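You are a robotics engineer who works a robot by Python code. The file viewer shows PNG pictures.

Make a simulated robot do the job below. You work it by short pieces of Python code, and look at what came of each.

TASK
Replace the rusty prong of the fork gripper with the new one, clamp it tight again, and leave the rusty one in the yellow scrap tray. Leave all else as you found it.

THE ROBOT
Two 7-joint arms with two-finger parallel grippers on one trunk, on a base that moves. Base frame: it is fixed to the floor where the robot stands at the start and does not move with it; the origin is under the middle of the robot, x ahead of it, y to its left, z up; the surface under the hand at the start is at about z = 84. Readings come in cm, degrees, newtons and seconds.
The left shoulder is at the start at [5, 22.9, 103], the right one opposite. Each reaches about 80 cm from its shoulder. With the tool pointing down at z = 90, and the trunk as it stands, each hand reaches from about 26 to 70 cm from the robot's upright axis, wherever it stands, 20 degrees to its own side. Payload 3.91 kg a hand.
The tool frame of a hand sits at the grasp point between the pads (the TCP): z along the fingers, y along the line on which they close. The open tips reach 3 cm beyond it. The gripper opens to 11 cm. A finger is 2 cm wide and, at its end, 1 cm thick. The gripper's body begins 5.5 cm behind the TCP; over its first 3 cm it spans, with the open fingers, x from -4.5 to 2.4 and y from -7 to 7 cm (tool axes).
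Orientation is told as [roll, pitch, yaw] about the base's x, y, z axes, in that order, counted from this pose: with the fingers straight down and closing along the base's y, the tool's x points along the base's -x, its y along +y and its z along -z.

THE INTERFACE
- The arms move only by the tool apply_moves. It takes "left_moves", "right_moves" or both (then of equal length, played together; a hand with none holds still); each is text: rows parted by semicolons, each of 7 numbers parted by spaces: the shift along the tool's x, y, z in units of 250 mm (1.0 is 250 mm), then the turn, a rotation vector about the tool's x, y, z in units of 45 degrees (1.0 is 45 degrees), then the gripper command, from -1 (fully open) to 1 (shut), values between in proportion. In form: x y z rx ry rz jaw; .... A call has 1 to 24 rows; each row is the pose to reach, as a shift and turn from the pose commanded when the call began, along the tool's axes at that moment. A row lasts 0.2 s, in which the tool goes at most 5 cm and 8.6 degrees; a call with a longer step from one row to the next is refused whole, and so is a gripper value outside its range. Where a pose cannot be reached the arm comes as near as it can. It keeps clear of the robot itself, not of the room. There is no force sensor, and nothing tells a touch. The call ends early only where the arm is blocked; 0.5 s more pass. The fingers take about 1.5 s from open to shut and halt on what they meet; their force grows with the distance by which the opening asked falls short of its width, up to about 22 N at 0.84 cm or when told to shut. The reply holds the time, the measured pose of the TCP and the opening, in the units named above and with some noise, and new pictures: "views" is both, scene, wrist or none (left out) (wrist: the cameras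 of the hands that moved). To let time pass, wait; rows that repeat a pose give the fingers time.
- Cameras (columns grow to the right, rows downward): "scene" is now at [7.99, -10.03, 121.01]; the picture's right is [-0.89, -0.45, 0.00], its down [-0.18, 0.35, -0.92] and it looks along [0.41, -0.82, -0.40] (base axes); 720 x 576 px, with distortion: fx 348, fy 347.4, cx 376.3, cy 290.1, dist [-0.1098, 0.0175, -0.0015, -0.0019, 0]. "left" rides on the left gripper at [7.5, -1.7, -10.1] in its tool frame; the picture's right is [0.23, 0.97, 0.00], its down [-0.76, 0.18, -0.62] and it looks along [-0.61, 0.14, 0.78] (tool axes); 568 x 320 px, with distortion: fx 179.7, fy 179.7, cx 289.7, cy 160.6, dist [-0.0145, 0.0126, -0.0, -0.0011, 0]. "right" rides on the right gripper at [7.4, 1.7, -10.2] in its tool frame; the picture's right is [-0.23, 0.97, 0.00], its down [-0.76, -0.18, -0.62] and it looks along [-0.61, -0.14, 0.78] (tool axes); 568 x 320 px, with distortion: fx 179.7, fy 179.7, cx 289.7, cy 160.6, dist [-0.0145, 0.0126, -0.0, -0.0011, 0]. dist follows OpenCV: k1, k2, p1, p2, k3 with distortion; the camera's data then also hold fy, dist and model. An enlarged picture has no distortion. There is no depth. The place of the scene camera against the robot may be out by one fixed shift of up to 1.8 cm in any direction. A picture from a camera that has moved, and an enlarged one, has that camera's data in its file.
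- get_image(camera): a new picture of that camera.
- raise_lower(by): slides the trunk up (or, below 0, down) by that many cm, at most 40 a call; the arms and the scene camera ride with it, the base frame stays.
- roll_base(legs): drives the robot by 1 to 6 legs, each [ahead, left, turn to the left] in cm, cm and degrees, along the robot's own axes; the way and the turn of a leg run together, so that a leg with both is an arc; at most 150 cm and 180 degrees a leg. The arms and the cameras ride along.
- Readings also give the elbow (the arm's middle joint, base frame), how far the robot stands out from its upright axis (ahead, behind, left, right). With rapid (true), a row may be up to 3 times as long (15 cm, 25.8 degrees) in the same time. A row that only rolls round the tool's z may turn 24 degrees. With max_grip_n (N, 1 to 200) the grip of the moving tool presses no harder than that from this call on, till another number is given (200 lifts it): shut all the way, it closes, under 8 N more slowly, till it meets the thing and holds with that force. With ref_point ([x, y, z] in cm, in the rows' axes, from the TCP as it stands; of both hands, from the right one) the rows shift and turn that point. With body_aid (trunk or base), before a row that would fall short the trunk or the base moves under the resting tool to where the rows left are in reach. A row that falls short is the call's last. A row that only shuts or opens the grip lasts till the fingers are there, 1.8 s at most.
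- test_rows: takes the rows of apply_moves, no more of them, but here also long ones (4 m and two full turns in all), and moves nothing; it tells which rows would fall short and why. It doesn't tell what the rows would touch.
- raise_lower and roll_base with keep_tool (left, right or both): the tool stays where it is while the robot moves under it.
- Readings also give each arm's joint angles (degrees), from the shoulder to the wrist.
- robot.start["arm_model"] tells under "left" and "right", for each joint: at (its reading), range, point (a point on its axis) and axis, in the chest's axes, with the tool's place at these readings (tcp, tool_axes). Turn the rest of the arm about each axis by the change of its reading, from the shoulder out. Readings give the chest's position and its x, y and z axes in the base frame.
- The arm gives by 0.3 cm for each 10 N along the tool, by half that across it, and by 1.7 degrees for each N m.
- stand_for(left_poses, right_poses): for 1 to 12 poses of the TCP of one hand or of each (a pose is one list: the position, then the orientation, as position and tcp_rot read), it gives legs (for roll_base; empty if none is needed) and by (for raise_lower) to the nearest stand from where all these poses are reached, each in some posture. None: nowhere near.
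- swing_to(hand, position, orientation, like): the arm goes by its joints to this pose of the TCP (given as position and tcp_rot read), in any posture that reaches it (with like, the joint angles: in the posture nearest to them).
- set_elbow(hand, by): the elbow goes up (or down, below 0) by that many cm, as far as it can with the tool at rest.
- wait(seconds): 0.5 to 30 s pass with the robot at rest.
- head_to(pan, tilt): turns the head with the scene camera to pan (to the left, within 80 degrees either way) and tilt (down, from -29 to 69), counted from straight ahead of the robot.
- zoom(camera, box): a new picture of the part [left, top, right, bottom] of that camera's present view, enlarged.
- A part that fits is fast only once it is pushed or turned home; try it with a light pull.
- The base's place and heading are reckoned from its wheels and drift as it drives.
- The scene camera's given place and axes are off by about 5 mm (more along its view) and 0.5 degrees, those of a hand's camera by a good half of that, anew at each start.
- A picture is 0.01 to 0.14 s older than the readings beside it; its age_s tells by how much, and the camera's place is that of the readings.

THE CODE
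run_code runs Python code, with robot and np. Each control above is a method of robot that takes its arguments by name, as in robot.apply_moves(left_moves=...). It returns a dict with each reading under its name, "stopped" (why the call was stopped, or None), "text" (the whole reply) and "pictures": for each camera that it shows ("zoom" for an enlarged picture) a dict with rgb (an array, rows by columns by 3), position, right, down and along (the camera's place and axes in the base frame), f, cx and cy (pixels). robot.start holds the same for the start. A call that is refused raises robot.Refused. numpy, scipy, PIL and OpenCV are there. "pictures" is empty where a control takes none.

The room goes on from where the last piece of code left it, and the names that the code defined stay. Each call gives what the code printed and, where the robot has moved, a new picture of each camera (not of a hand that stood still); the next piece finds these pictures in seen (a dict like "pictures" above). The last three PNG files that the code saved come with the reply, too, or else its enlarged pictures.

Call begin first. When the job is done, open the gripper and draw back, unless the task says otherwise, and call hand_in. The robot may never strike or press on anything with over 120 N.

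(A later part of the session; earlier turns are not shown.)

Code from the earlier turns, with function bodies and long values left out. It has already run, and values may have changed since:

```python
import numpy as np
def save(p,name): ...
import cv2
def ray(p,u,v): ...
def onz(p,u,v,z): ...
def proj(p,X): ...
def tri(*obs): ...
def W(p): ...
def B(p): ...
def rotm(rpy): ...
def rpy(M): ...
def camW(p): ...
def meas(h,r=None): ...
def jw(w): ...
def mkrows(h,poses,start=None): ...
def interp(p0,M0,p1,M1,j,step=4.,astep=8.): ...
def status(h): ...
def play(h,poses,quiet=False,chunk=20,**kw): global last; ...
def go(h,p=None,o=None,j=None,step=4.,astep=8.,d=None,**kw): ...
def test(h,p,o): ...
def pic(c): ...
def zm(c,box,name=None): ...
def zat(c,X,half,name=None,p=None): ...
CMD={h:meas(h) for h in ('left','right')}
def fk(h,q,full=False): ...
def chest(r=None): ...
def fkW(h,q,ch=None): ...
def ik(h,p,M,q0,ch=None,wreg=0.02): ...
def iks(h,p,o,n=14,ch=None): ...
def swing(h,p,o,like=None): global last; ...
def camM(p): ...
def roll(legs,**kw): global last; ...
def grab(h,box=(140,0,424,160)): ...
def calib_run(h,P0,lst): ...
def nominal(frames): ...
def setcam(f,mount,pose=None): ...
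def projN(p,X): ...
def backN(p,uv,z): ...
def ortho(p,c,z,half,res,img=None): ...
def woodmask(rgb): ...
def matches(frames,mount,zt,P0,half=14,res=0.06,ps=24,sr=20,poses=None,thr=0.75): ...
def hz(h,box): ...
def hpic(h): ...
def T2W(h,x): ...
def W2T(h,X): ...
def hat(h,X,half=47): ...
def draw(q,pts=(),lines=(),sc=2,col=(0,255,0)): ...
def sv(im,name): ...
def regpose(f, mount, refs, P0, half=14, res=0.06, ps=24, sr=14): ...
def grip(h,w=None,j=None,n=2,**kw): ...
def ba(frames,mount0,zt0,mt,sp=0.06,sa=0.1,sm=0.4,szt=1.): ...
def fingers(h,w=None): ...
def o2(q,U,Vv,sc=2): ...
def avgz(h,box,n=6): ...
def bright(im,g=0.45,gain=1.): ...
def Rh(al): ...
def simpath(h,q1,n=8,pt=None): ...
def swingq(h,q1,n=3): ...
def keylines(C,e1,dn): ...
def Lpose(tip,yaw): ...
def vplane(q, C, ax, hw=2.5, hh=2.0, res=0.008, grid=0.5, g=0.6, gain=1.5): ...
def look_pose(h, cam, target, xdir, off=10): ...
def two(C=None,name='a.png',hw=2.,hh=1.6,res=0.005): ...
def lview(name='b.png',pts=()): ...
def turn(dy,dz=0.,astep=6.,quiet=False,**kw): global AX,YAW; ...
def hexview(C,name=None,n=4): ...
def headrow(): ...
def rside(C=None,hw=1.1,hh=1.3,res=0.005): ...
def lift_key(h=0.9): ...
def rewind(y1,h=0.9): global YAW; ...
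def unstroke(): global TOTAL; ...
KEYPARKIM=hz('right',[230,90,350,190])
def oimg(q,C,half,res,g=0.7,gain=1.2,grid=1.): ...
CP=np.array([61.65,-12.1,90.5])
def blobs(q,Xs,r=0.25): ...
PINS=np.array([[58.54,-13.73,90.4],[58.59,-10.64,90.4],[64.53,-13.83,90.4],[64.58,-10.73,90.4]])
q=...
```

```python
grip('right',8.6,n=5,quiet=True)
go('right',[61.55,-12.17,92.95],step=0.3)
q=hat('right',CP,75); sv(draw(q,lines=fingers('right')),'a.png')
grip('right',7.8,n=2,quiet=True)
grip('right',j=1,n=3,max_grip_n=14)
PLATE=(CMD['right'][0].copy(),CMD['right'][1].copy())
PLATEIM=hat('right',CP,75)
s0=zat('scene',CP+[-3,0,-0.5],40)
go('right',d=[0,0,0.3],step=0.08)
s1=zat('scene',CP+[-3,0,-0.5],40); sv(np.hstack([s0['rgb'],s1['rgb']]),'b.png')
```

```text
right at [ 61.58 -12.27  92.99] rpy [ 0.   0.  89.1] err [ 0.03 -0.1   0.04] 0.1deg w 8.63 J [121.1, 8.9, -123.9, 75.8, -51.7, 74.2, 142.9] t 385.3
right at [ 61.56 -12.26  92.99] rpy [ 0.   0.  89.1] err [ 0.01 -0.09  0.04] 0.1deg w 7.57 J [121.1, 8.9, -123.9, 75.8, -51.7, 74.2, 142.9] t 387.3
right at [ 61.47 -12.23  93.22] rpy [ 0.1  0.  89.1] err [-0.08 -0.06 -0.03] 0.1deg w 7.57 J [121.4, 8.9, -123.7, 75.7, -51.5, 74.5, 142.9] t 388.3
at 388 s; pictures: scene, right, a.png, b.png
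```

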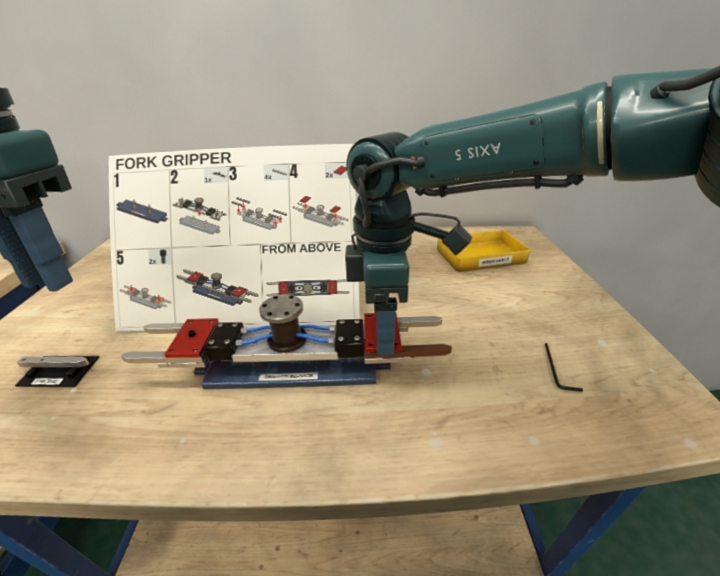

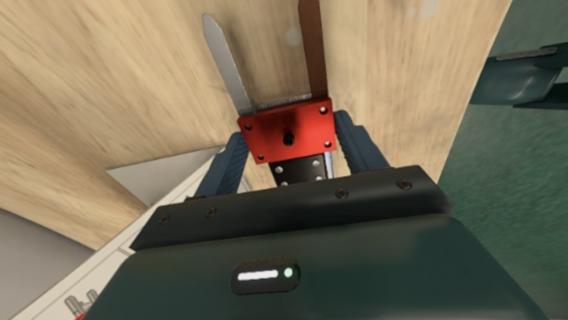

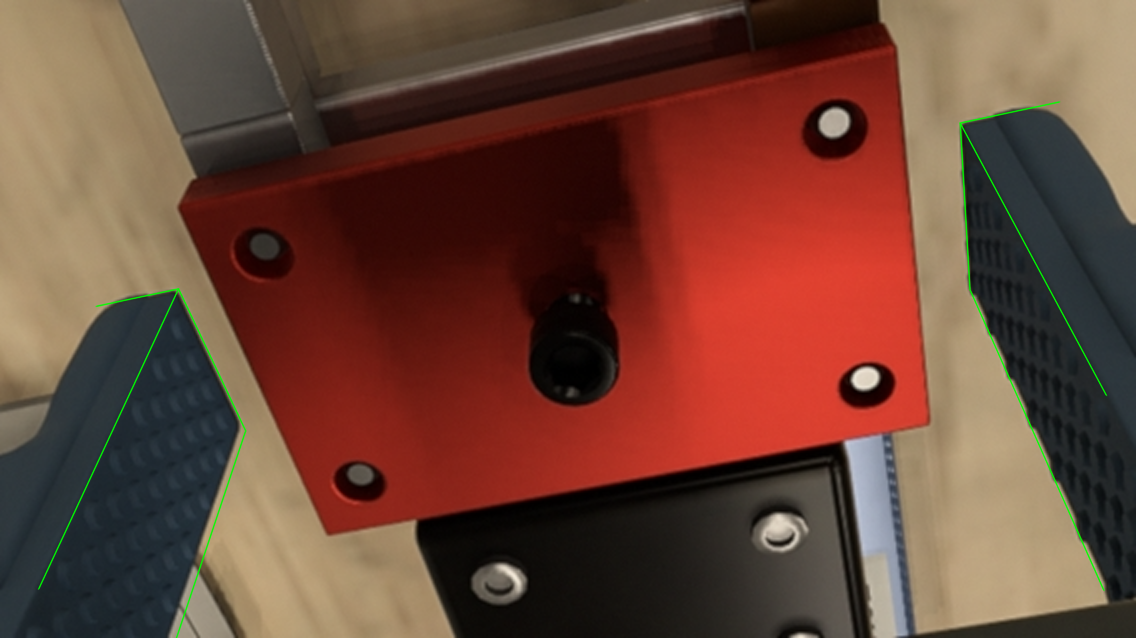

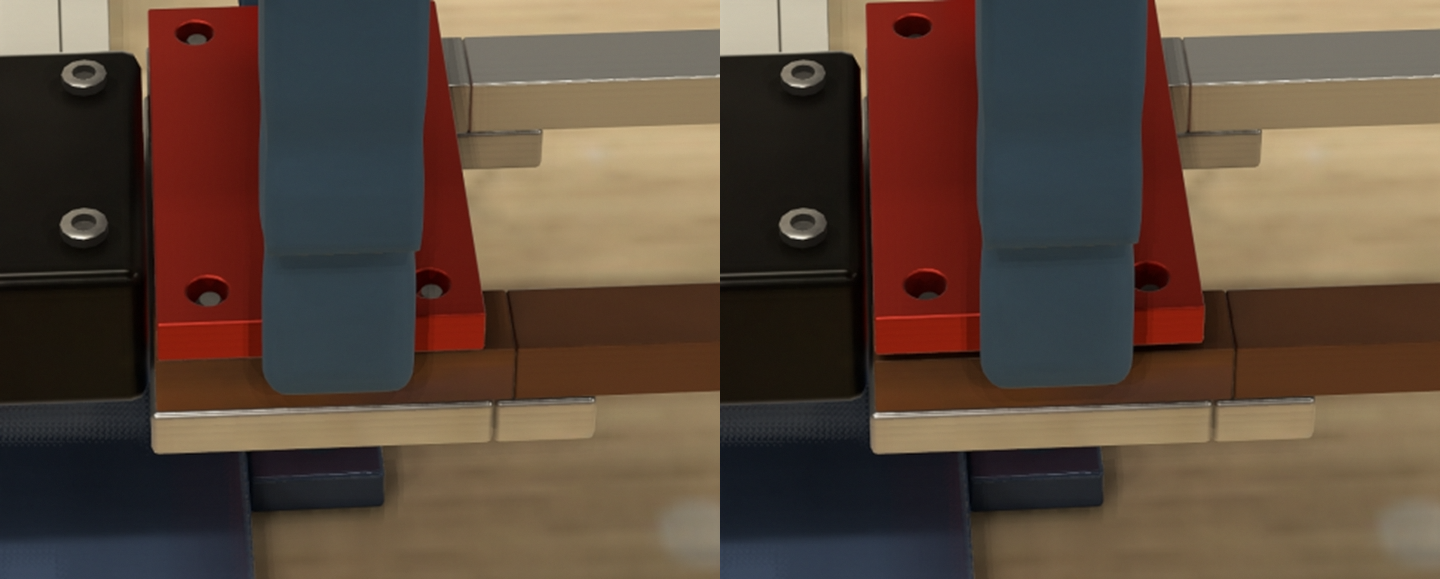

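```python
ims=[]
for dz in (0.3,0.3):
    go('right',d=[0,0,dz],step=0.1)
    ims.append(zat('scene',CP+[-3,0,-0.5],40)['rgb'])
sv(np.hstack(ims),'b.png')
q=hat('right',CP+[0,0,0.9],75); sv(draw(q,lines=fingers('right')),'a.png')
```

```text
right at [ 61.41 -12.15  93.53] rpy [ 0.   0.  89.1] err [-0.14  0.02 -0.02] 0.1deg w 7.57 J [121.6, 8.8, -123.5, 75.4, -51.4, 74.9, 142.8] t 389.2
right at [ 61.62 -12.02  93.88] rpy [ 0.   0.  89.2] err [0.07 0.15 0.03] 0.2deg w 7.57 J [121.8, 8.8, -123.3, 75.2, -51.2, 75.3, 142.7] t 390.1
at 390 s; pictures: scene, right, b.png, a.png
```

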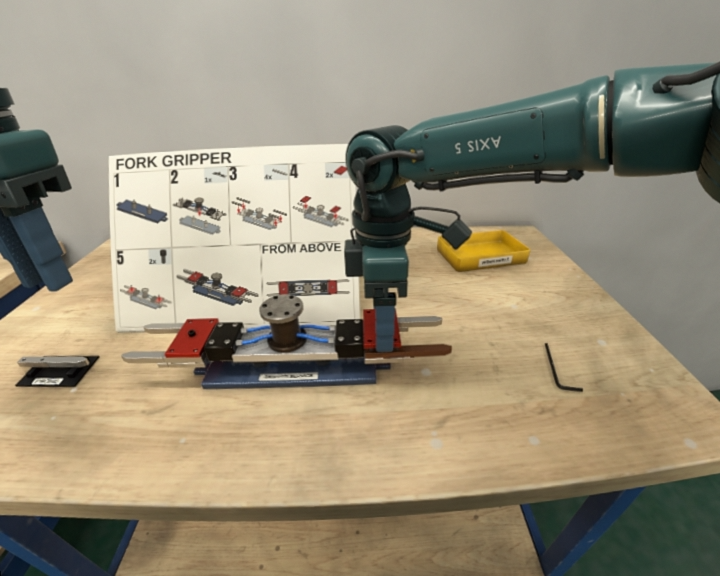

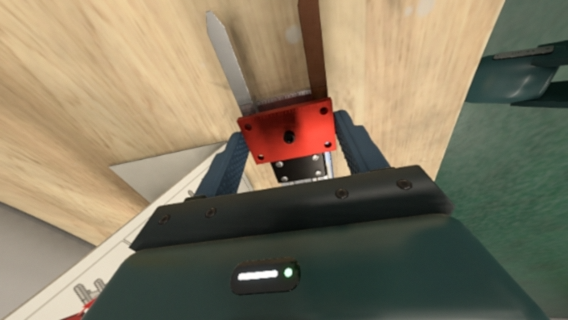

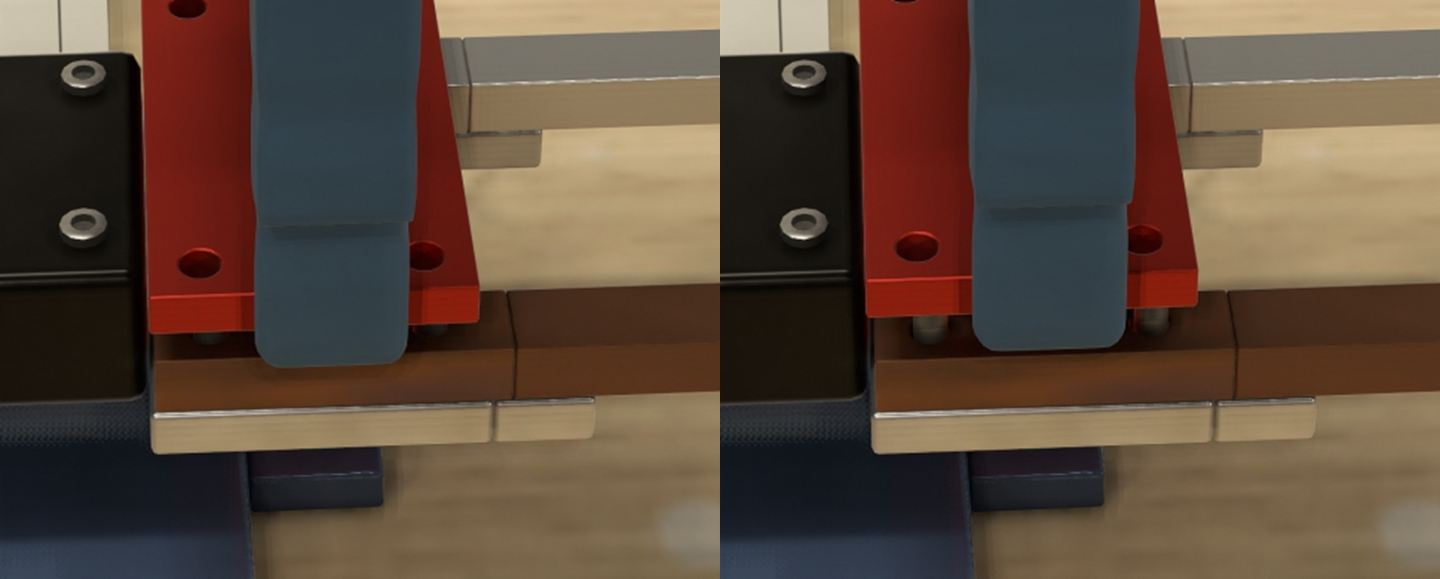

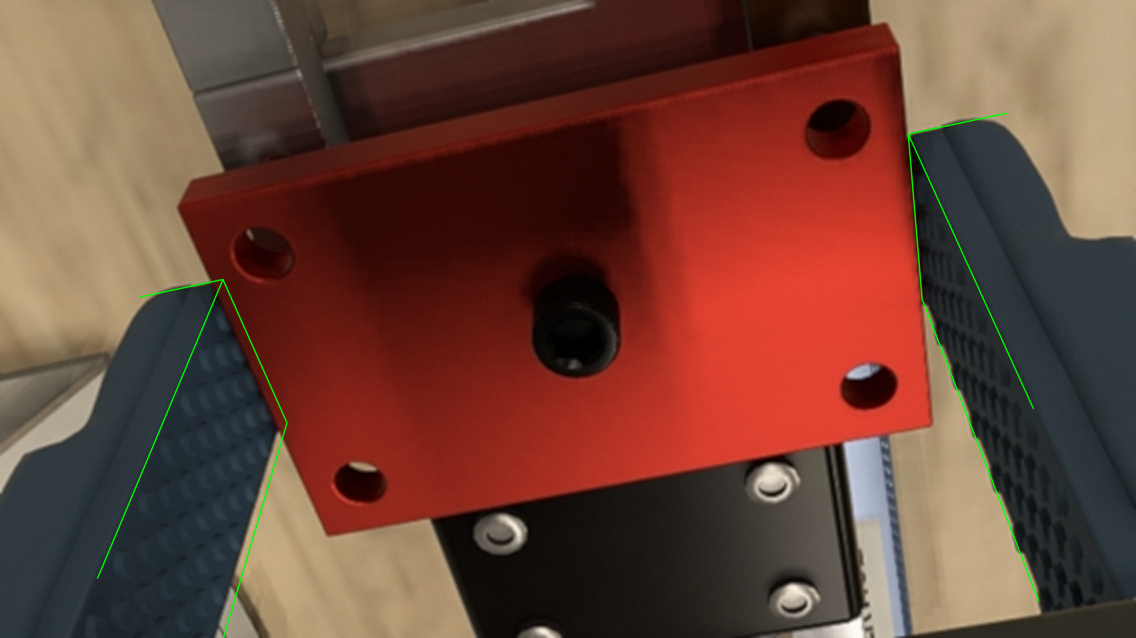

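```python
PL09=dict(scene=zat('scene',CP+[-3,0,-0.5],40),r=q)
go('right',d=[0,0,1.1],step=0.25)
PL20=dict(scene=zat('scene',CP+[-3,0,-0.5],40),r=hat('right',CP+[0,0,0.9],75))
go('right',d=[0,0,3],step=1,quiet=True)
go('right',[63,-36,97],step=2.5)
sv(PL20['scene']['rgb'],'a.png')
s=zat('scene',CP+[0,-2,-1],50,'b.png')
```

```text
right at [ 61.58 -12.2   94.98] rpy [ 0.   0.  89.1] err [ 0.03 -0.03  0.03] 0.1deg w 7.57 J [122.6, 8.9, -122.8, 74.5, -50.7, 76.6, 142.3] t 391.6
right at [ 62.92 -35.93  97.18] rpy [ 0.   0.  89.2] err [-0.08  0.07  0.18] 0.2deg w 7.57 J [125.1, 40.2, -123.7, 79.7, -62.6, 86.3, 121.8] t 395.3
at 395 s; pictures: scene, right, a.png, b.png
```

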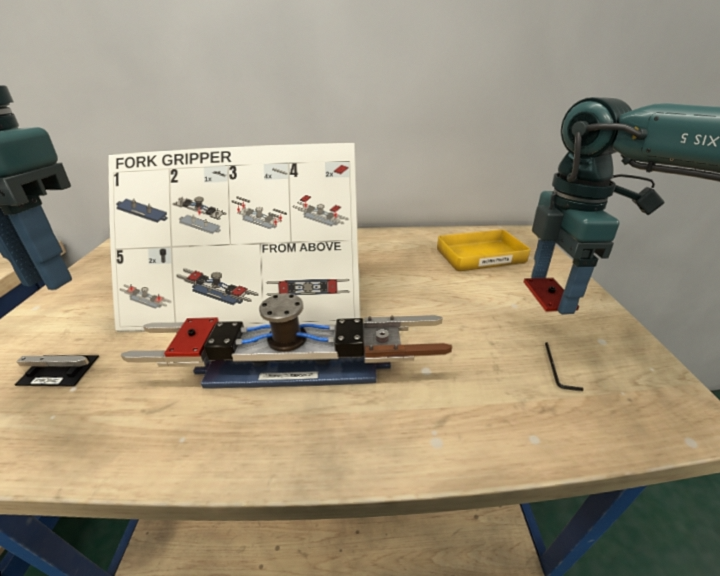

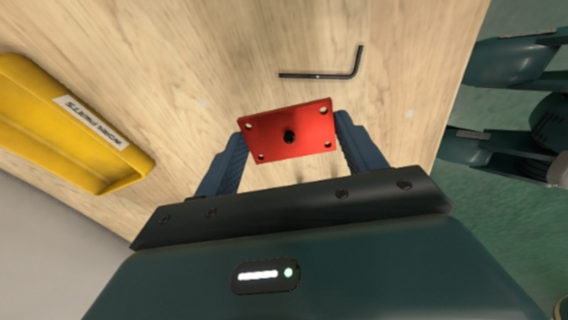

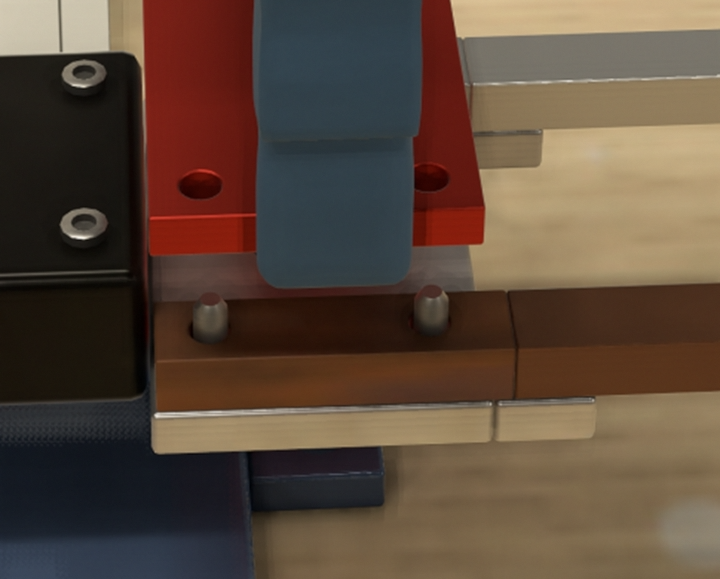

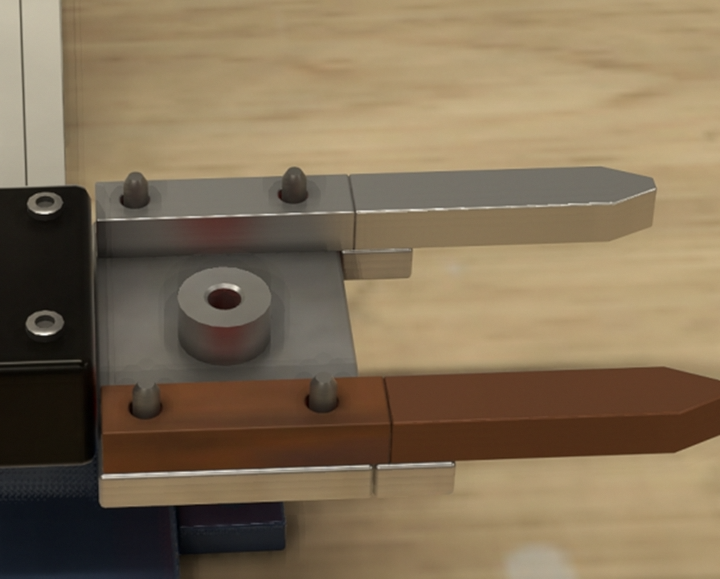

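```python
go('left',[55,0,104],[0,0,-91],j=jw(2.6),step=4,quiet=True)
go('left',[58.5,-15.9,97],step=3,quiet=True)
go('left',[58.5,-15.9,94],step=1)
CR=np.array([58.55,-13.,89.82])
q=hat('left',CR,80); sv(draw(q,lines=fingers('left')),'a.png')
sv(oimg(q,CR,5,0.01),'b.png')
```

```text
left at [ 58.5  -16.02  93.91] rpy [ -0.1   0.1 -90.8] err [-0.   -0.12 -0.09] 0.2deg w 2.56 J [106.0, -3.6, -96.5, 64.2, 107.7, -90.5, -24.0] t 400.5
at 401 s; pictures: scene, left, a.png, b.png
```

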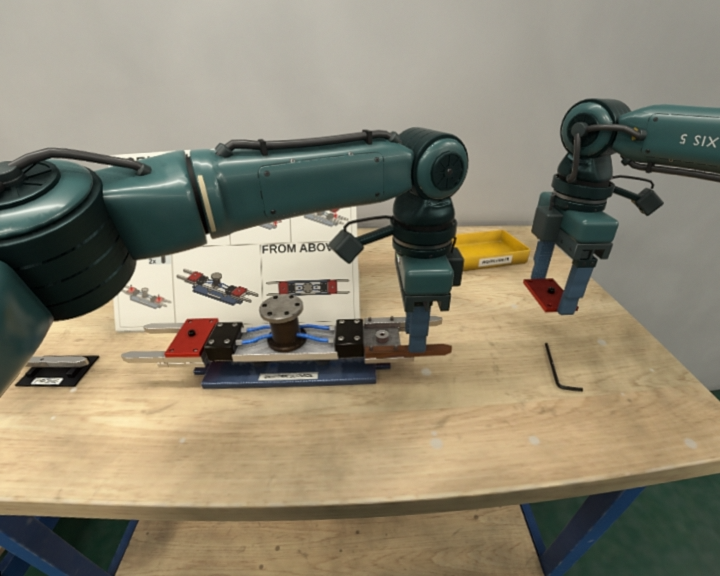

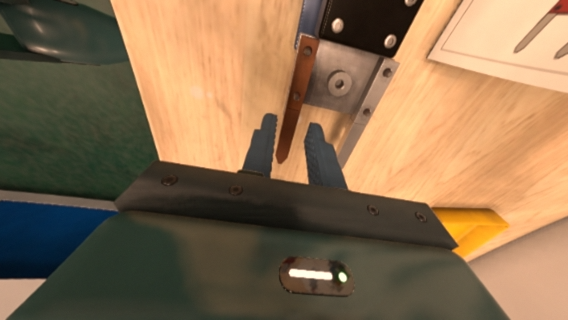

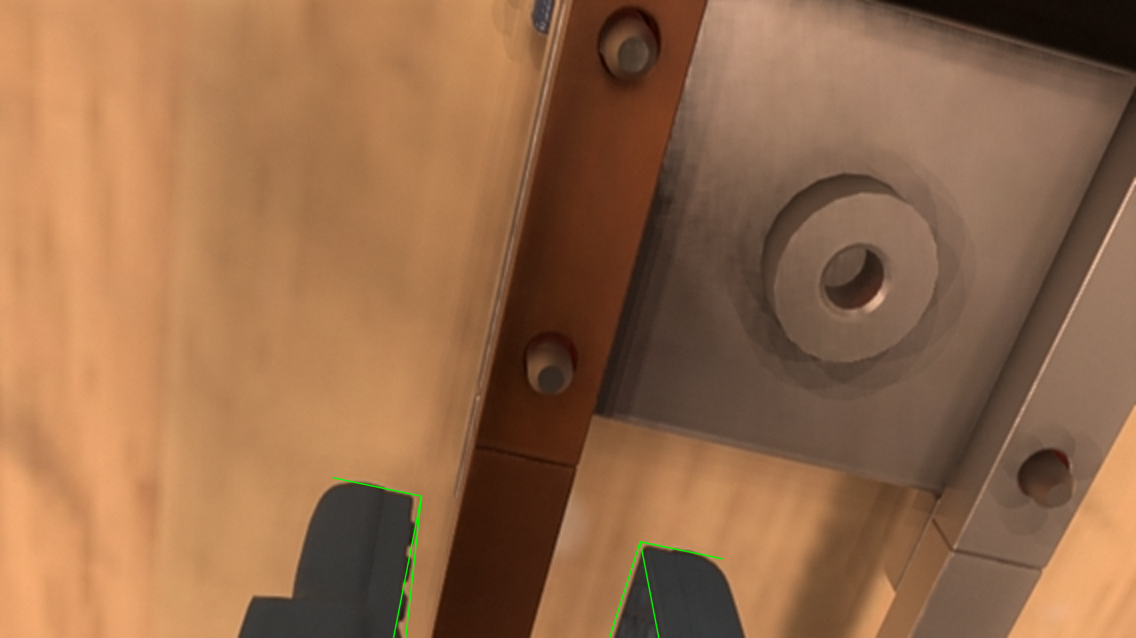

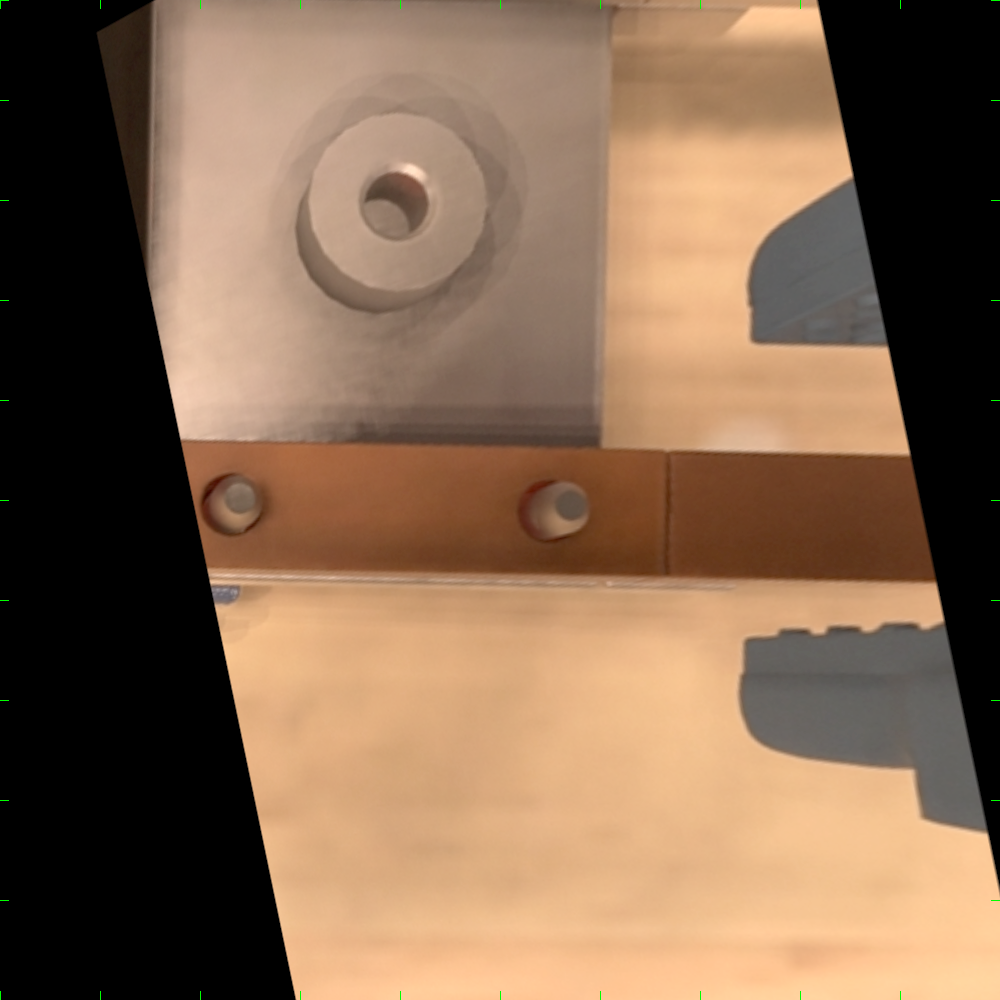

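```python
go('left',[58.39,-15.6,93.5],[0,0,-91.3],step=0.4,quiet=True)
go('left',[58.39,-15.6,92.05],step=0.4)
BOXP=[255,30,355,130]
def pview(): return hz('left',[235,25,385,135])
q0=pview()
grip('left',1.6,n=2,quiet=True); grip('left',j=1,n=3)
PRONGPOSE=(CMD['left'][0].copy(),CMD['left'][1].copy())
P_IN=pview(); S_IN=zat('scene',CR+[0,-2,0],50)
go('left',d=[0,0,0.5],step=0.1)
P_05=pview(); S_05=zat('scene',CR+[0,-2,0],50)
sv(np.vstack([np.hstack([q0['rgb'],P_IN['rgb'],P_05['rgb']])]),'a.png'); sv(np.hstack([S_IN['rgb'],S_05['rgb']]),'b.png')
```

```text
left at [ 58.32 -15.69  92.18] rpy [ -0.2   0.2 -91.2] err [-0.07 -0.09  0.13] 0.3deg w 2.56 J [104.2, -2.6, -97.2, 66.4, 106.2, -88.8, -23.5] t 402.3
left at [ 58.32 -15.69  92.19] rpy [ -0.1   0.2 -91.2] err [-0.07 -0.09  0.14] 0.2deg w 1.26 J [104.2, -2.6, -97.2, 66.4, 106.2, -88.8, -23.5] t 404.1
left at [ 58.31 -15.65  92.45] rpy [ -0.2   0.2 -91.2] err [-0.08 -0.05 -0.1 ] 0.3deg w 1.26 J [104.6, -2.6, -96.8, 66.2, 106.4, -89.3, -23.6] t 405.3
at 405 s; pictures: scene, left, a.png, b.png
```

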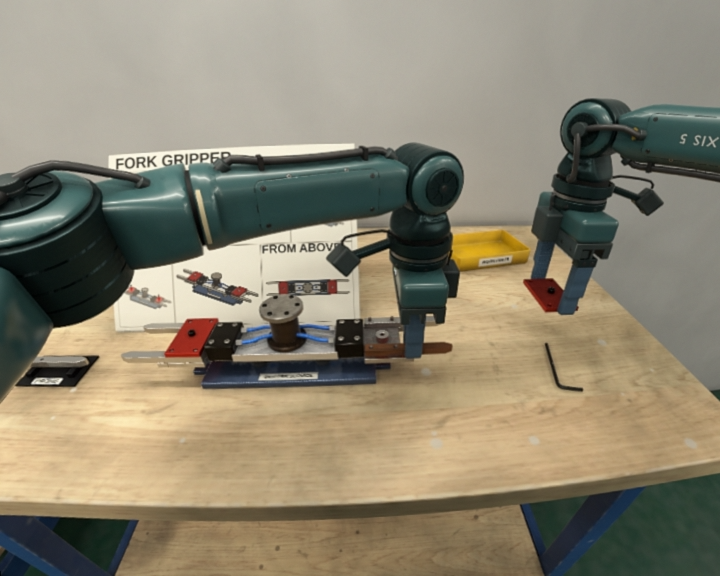

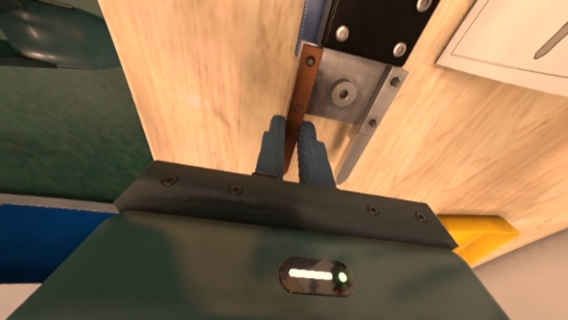

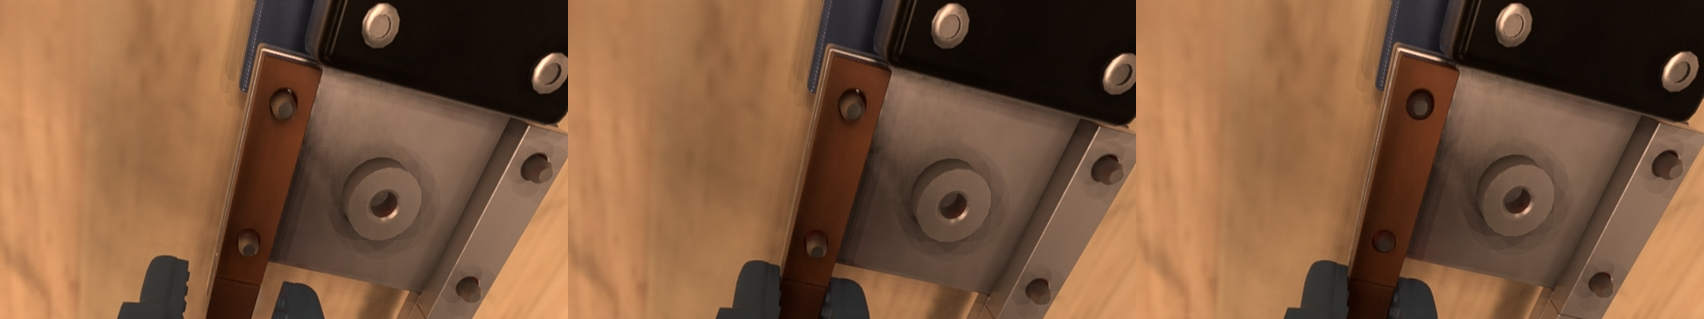

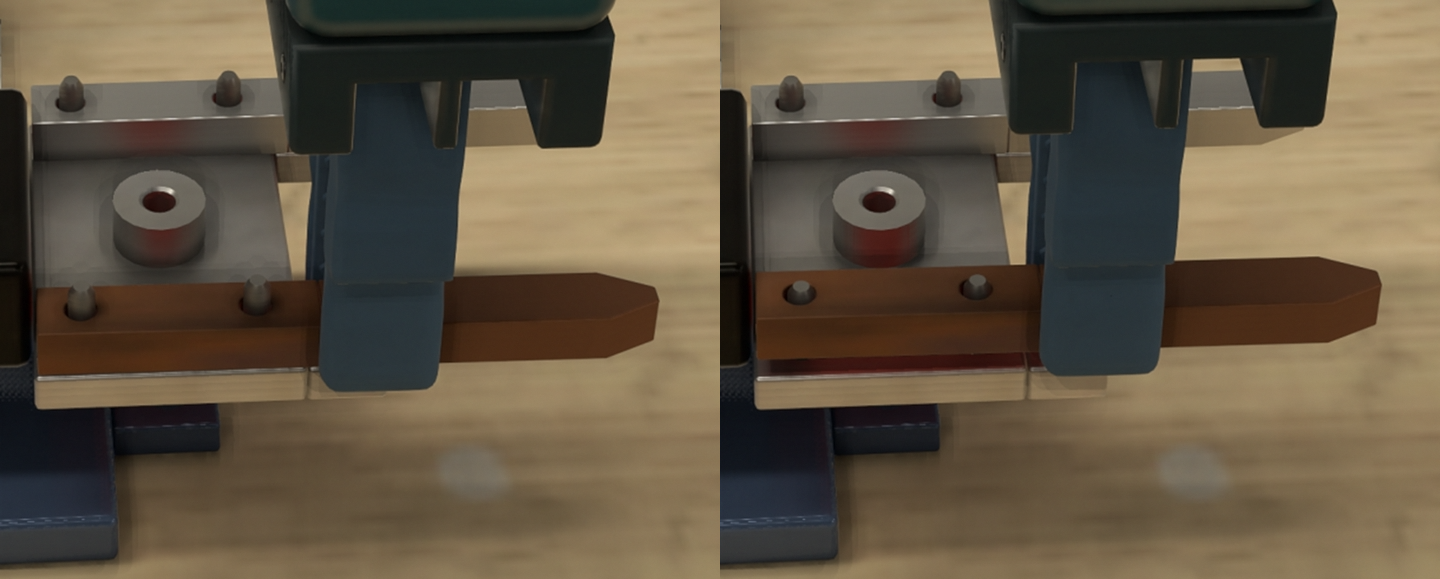

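```python
REFP={}
for hgt in (1.0,1.5,1.9):
    go('left',PRONGPOSE[0]+[0,0,hgt],step=0.12)
    REFP[hgt]=(pview(),zat('scene',CR+[0,-2,0],50))
sv(np.hstack([REFP[k][0]['rgb'] for k in REFP]),'a.png'); sv(np.hstack([REFP[k][1]['rgb'] for k in (1.5,1.9)]),'b.png')
```

```text
left at [ 58.35 -15.62  93.  ] rpy [ -0.2   0.1 -91.2] err [-0.04 -0.02 -0.05] 0.2deg w 1.26 J [105.5, -2.7, -97.7, 66.0, 107.7, -89.0, -23.9] t 406.6
left at [ 58.38 -15.57  93.55] rpy [ -0.2   0.2 -91.2] err [-0.01  0.03  0.  ] 0.3deg w 1.26 J [106.0, -2.8, -97.2, 65.6, 108.0, -89.7, -24.1] t 407.8
left at [ 58.5  -15.78  94.01] rpy [ -0.2   0.2 -91.2] err [ 0.11 -0.18  0.06] 0.3deg w 1.26 J [106.3, -2.8, -96.9, 65.3, 108.1, -90.1, -24.3] t 408.8
at 409 s; pictures: scene, left, a.png, b.png
```

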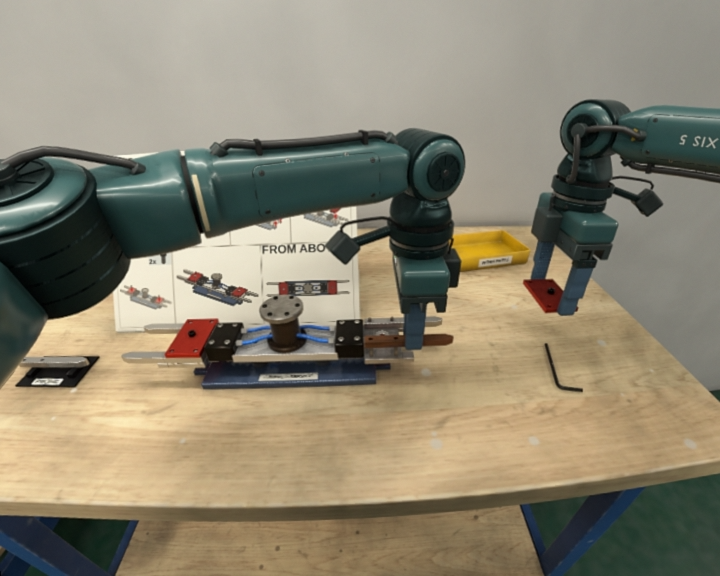

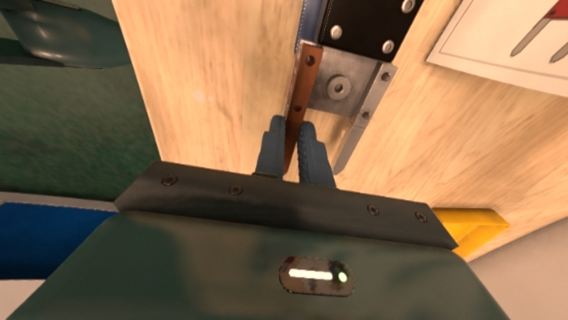

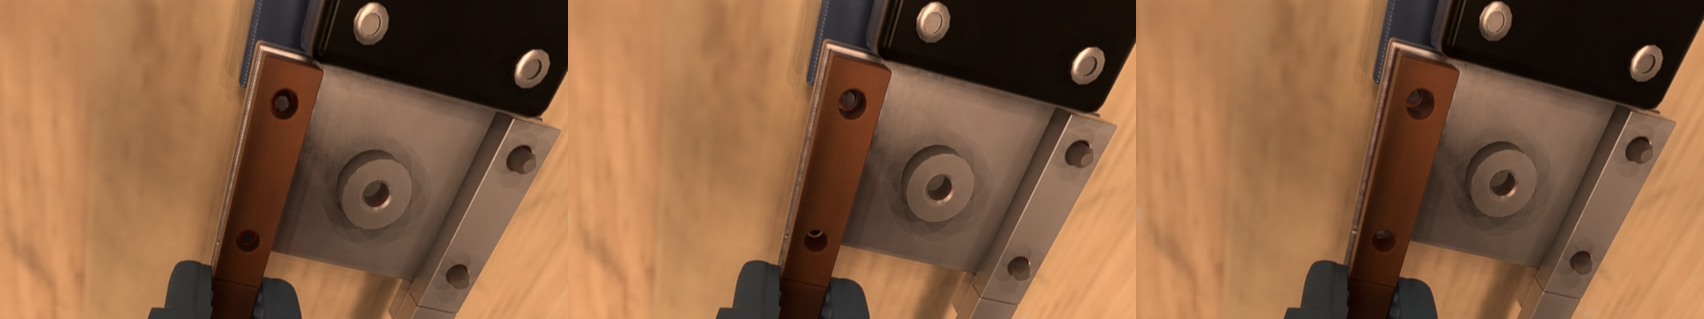

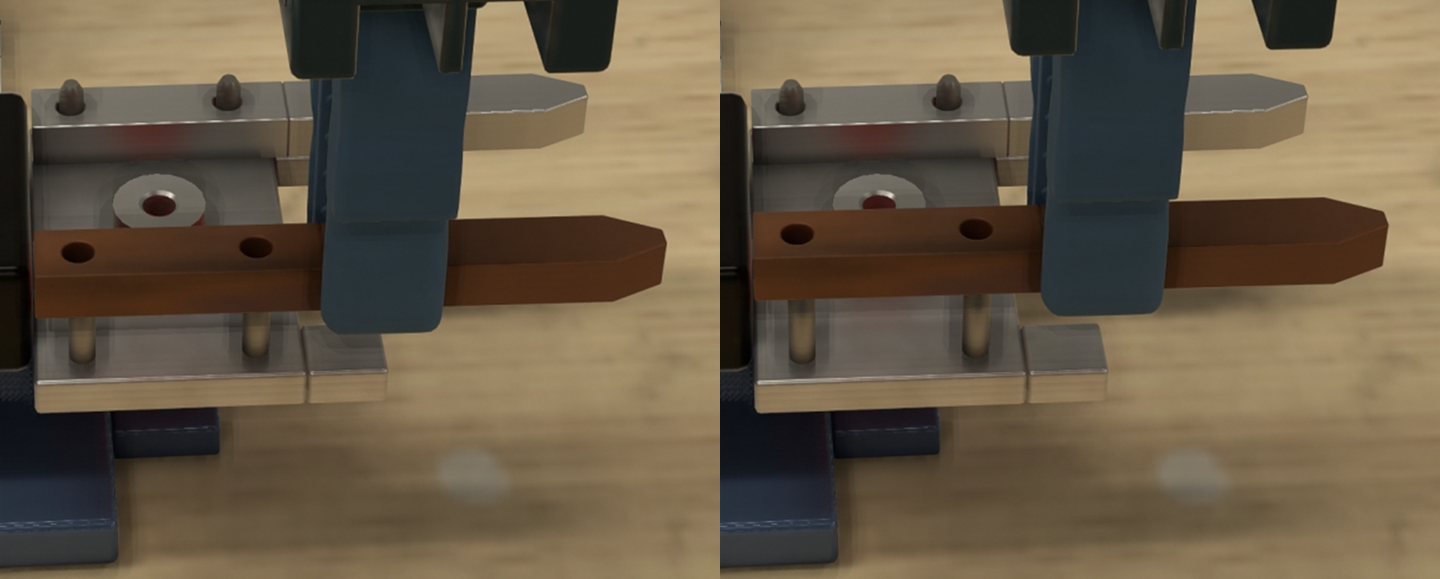

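```python
go('left',d=[0,0,2],step=0.7,quiet=True)
go('left',[49,-17,96],step=2,quiet=True)
go('left',[49,-17,88.2],step=2,quiet=True)
ims=[]
for z in (87.5,87.3,87.15):
    go('left',[49,-17,z],step=0.2); ims.append(zat('scene',[49,-17,84.5],65)['rgb'][150:450])
sv(np.vstack(ims),'a.png')
```

```text
left at [ 48.83 -16.94  87.49] rpy [ -0.2   0.2 -91.2] err [-0.17  0.06 -0.01] 0.3deg w 1.26 J [104.1, -0.6, -100.3, 89.1, 104.6, -80.1, -4.3] t 413.6
left at [ 48.88 -16.91  87.32] rpy [ -0.2   0.2 -91.2] err [-0.12  0.09  0.02] 0.3deg w 1.26 J [103.9, -0.6, -100.4, 89.0, 104.5, -80.0, -4.3] t 414.2
left at [ 48.87 -16.91  87.31] rpy [ -0.2   0.2 -91.2] err [-0.13  0.09  0.16] 0.3deg w 1.26 J [103.9, -0.7, -100.4, 89.0, 104.5, -80.0, -4.3] t 414.6
at 415 s; pictures: scene, left, a.png
```

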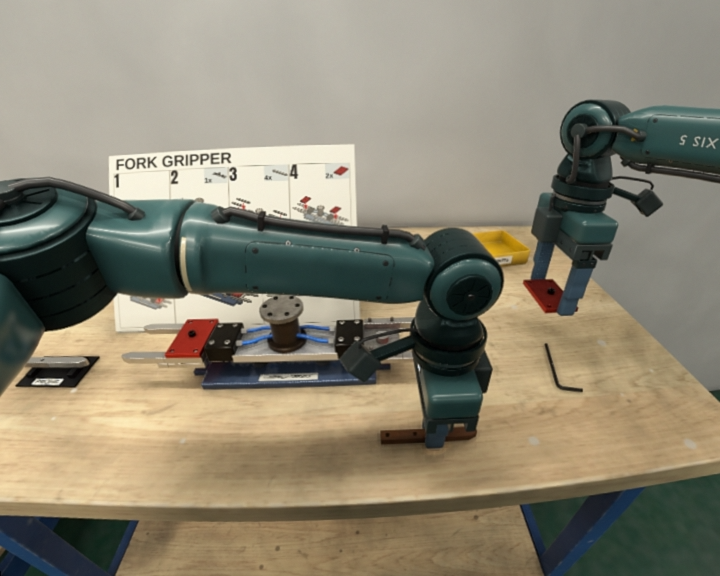

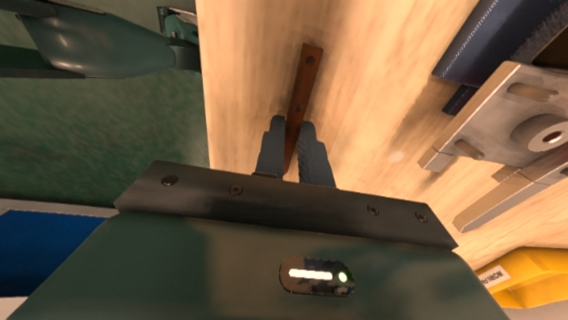

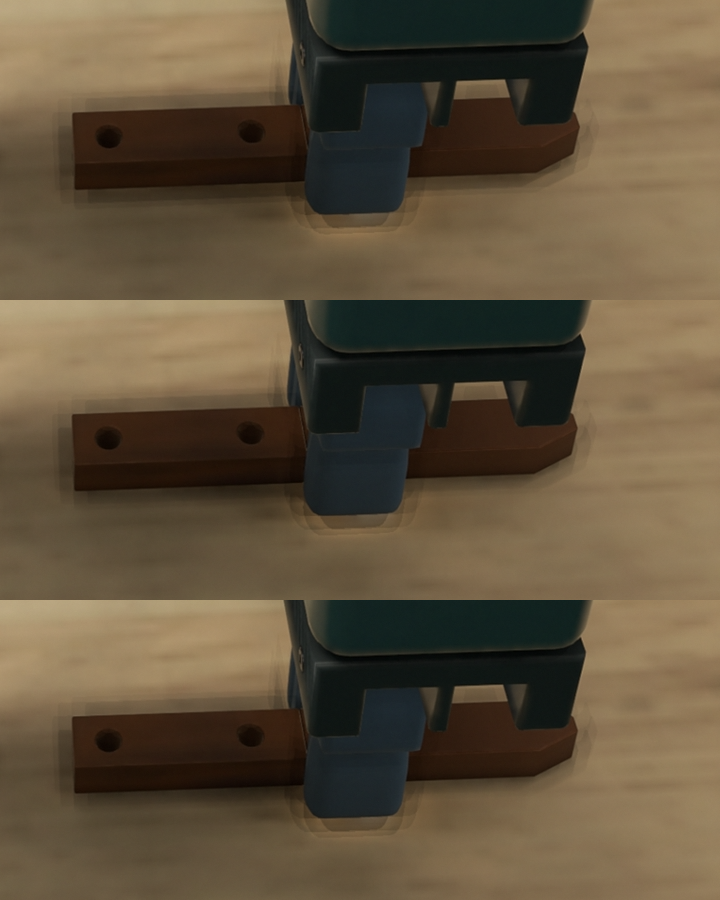

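```python
go('left',[49,-17,87.25],quiet=True)
grip('left',2.6,n=3,quiet=True)
go('left',d=[0,0,2],step=1,quiet=True)
go('left',[50,-15,101],step=3,quiet=True)
go('left',[55,15,102],step=4,quiet=True)
go('left',[60,40,97],step=4)
CN=np.array([60.,42,86.5])
qa=hat('left',CN,80); sv(draw(qa,lines=fingers('left')),'a.png')
s=zat('scene',CN,60,'b.png')
```

```text
left at [59.88 39.9  97.15] rpy [ -0.2   0.  -91.4] err [-0.12 -0.1   0.15] 0.2deg w 2.57 J [109.6, 61.8, -96.6, 68.2, 94.6, -103.6, -85.1] t 422.6
at 423 s; pictures: scene, left, a.png, b.png
```

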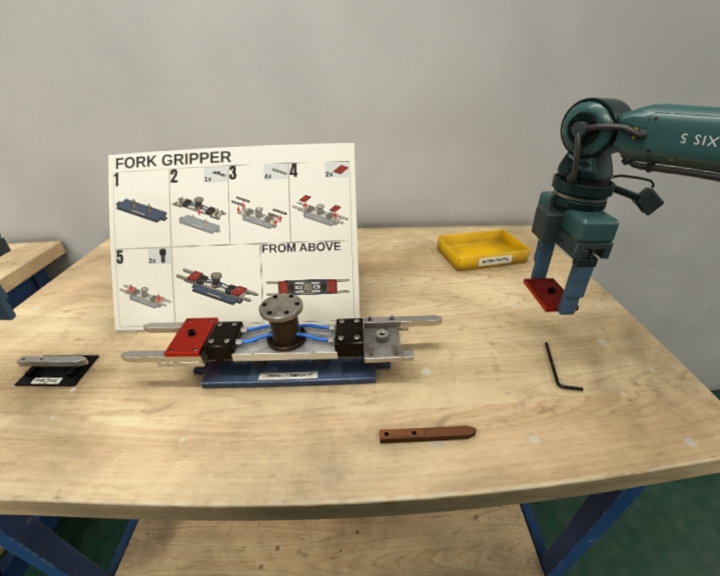

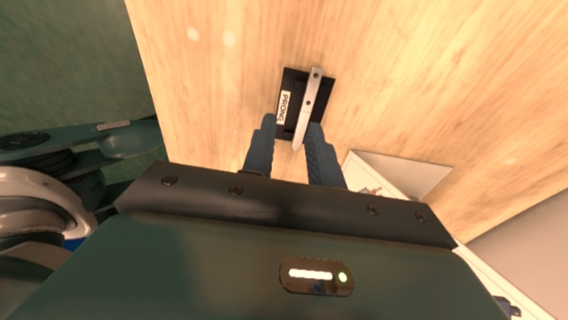

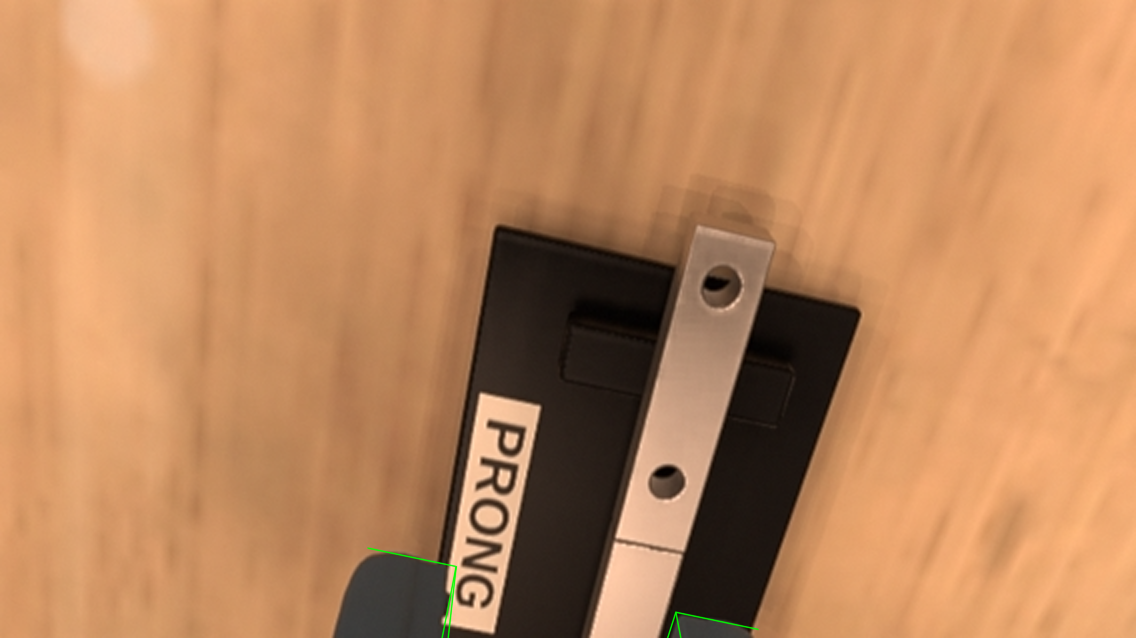

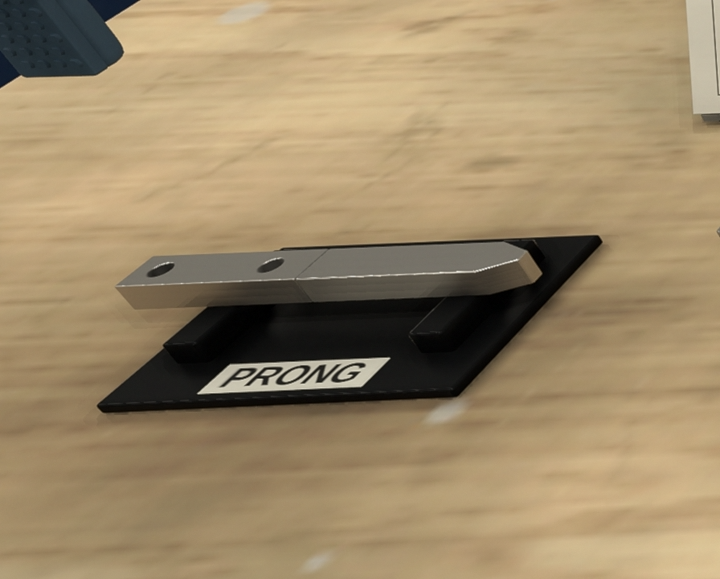

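```python
from scipy.optimize import brentq
def holes3d(q,uv1,uv2,sp=3.2):
    f=lambda z:np.linalg.norm(onz(q,*uv1,z)-onz(q,*uv2,z))-sp
    z=brentq(f,80,q['position'][2]-3); return onz(q,*uv1,z),onz(q,*uv2,z)
qq=REFP[1.0][0]; a,b=holes3d(qq,(284.3,103.5),(247.8,241)); 
HT=[(x-qq['cmd'][0])@qq['cmd'][1] for x in (a,b)]; print('rusty holes in tool',HT)
a,b=holes3d(qa,o2(qa,721,287)[1:],o2(qa,667,482)[1:]); print(a,b,np.degrees(np.arctan2(*(b-a)[1::-1])))
def fitpose(a,b):
    yaw=np.degrees(np.arctan2(*(b-a)[1::-1])); M=rotm([0,0,yaw]); return b-M@np.array([HT[1][0],0,HT[1][2]]),M
pN,MN=fitpose(a,b); print(pN)
go('left',pN+[0,0,2.2],MN,step=1.5)
qb=pview(); sv(draw(qb,[a,b],lines=fingers('left')),'a.png')
```

```text
rusty holes in tool [array([5.3 , 0.02, 2.43]), array([2.1 , 0.01, 2.43])]
[62.31 42.75 85.86] [62.29 39.55 85.86] -90.35911277110773
[62.27 37.45 88.29]
left at [62.03 37.48 90.63] rpy [  0.1   0.  -90.3] err [-0.24  0.03  0.14] 0.1deg w 2.57 J [101.5, 59.9, -97.9, 70.1, 94.6, -93.9, -80.5] t 424.0
at 424 s; pictures: scene, left, a.png
```

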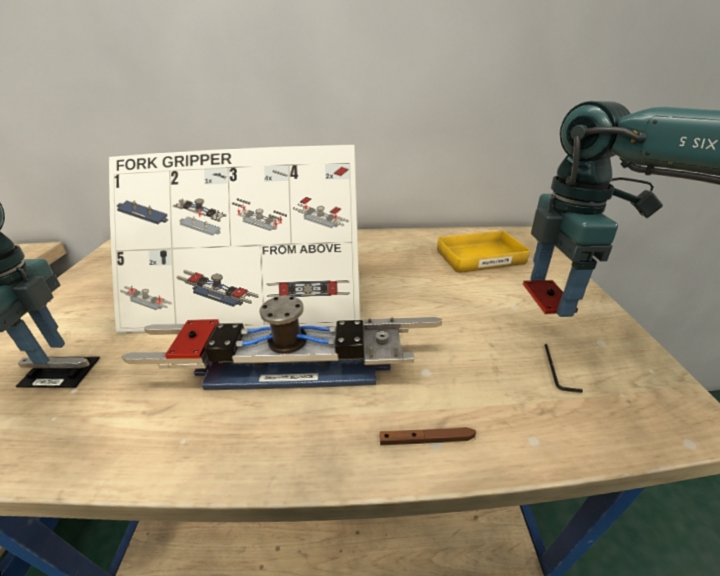

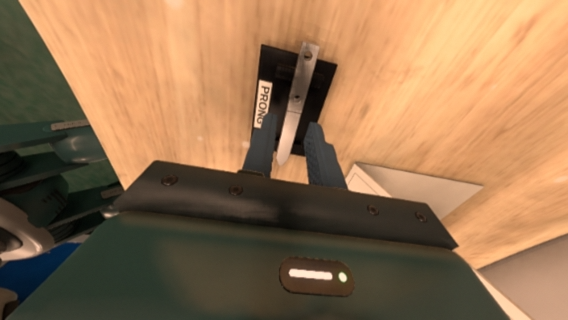

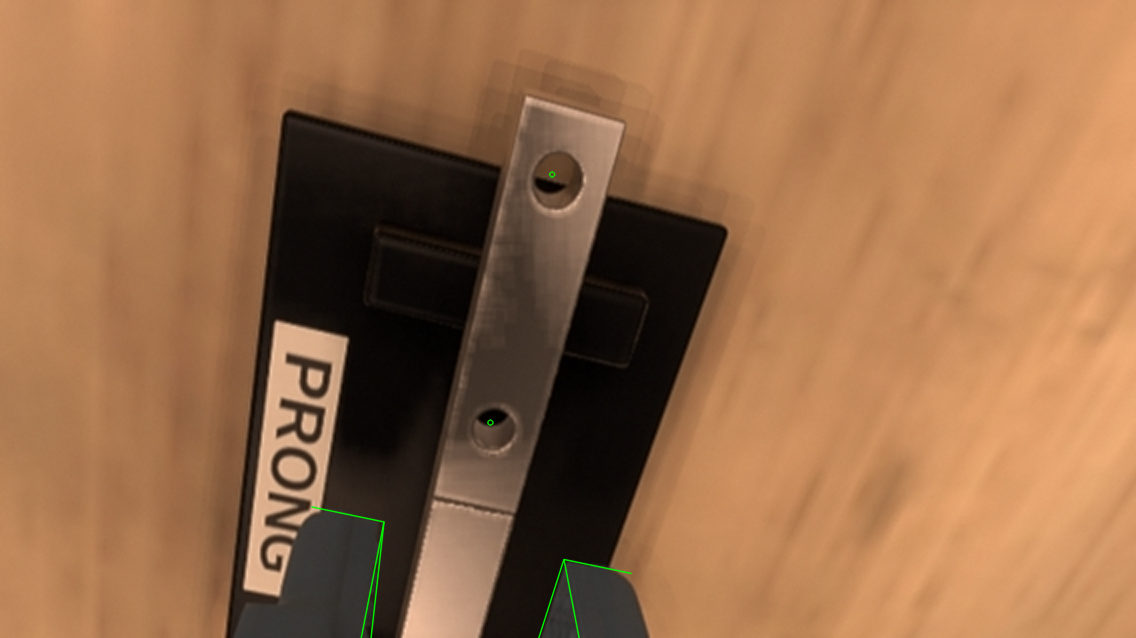

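```python
a,b=holes3d(qb,o2(qb,557,181)[1:],o2(qb,493,429)[1:]); print(a,b,np.degrees(np.arctan2(*(b-a)[1::-1])))
pN,MN=fitpose(a,b); print(pN)
go('left',pN,MN,step=0.5)
qc=pview(); sv(draw(qc,[T2W('left',x) for x in HT],lines=fingers('left')),'a.png')
s=zat('scene',[62,39,86],60,'b.png')
```

```text
[62.38 42.71 85.99] [62.34 39.51 85.99] -90.7041861503769
[62.31 37.41 88.42]
left at [62.23 37.22 88.49] rpy [ -0.1   0.2 -90.3] err [-0.08 -0.19  0.07] 0.5deg w 2.57 J [99.0, 59.9, -98.0, 70.1, 94.2, -91.4, -80.5] t 425.3
at 425 s; pictures: scene, left, a.png, b.png
```

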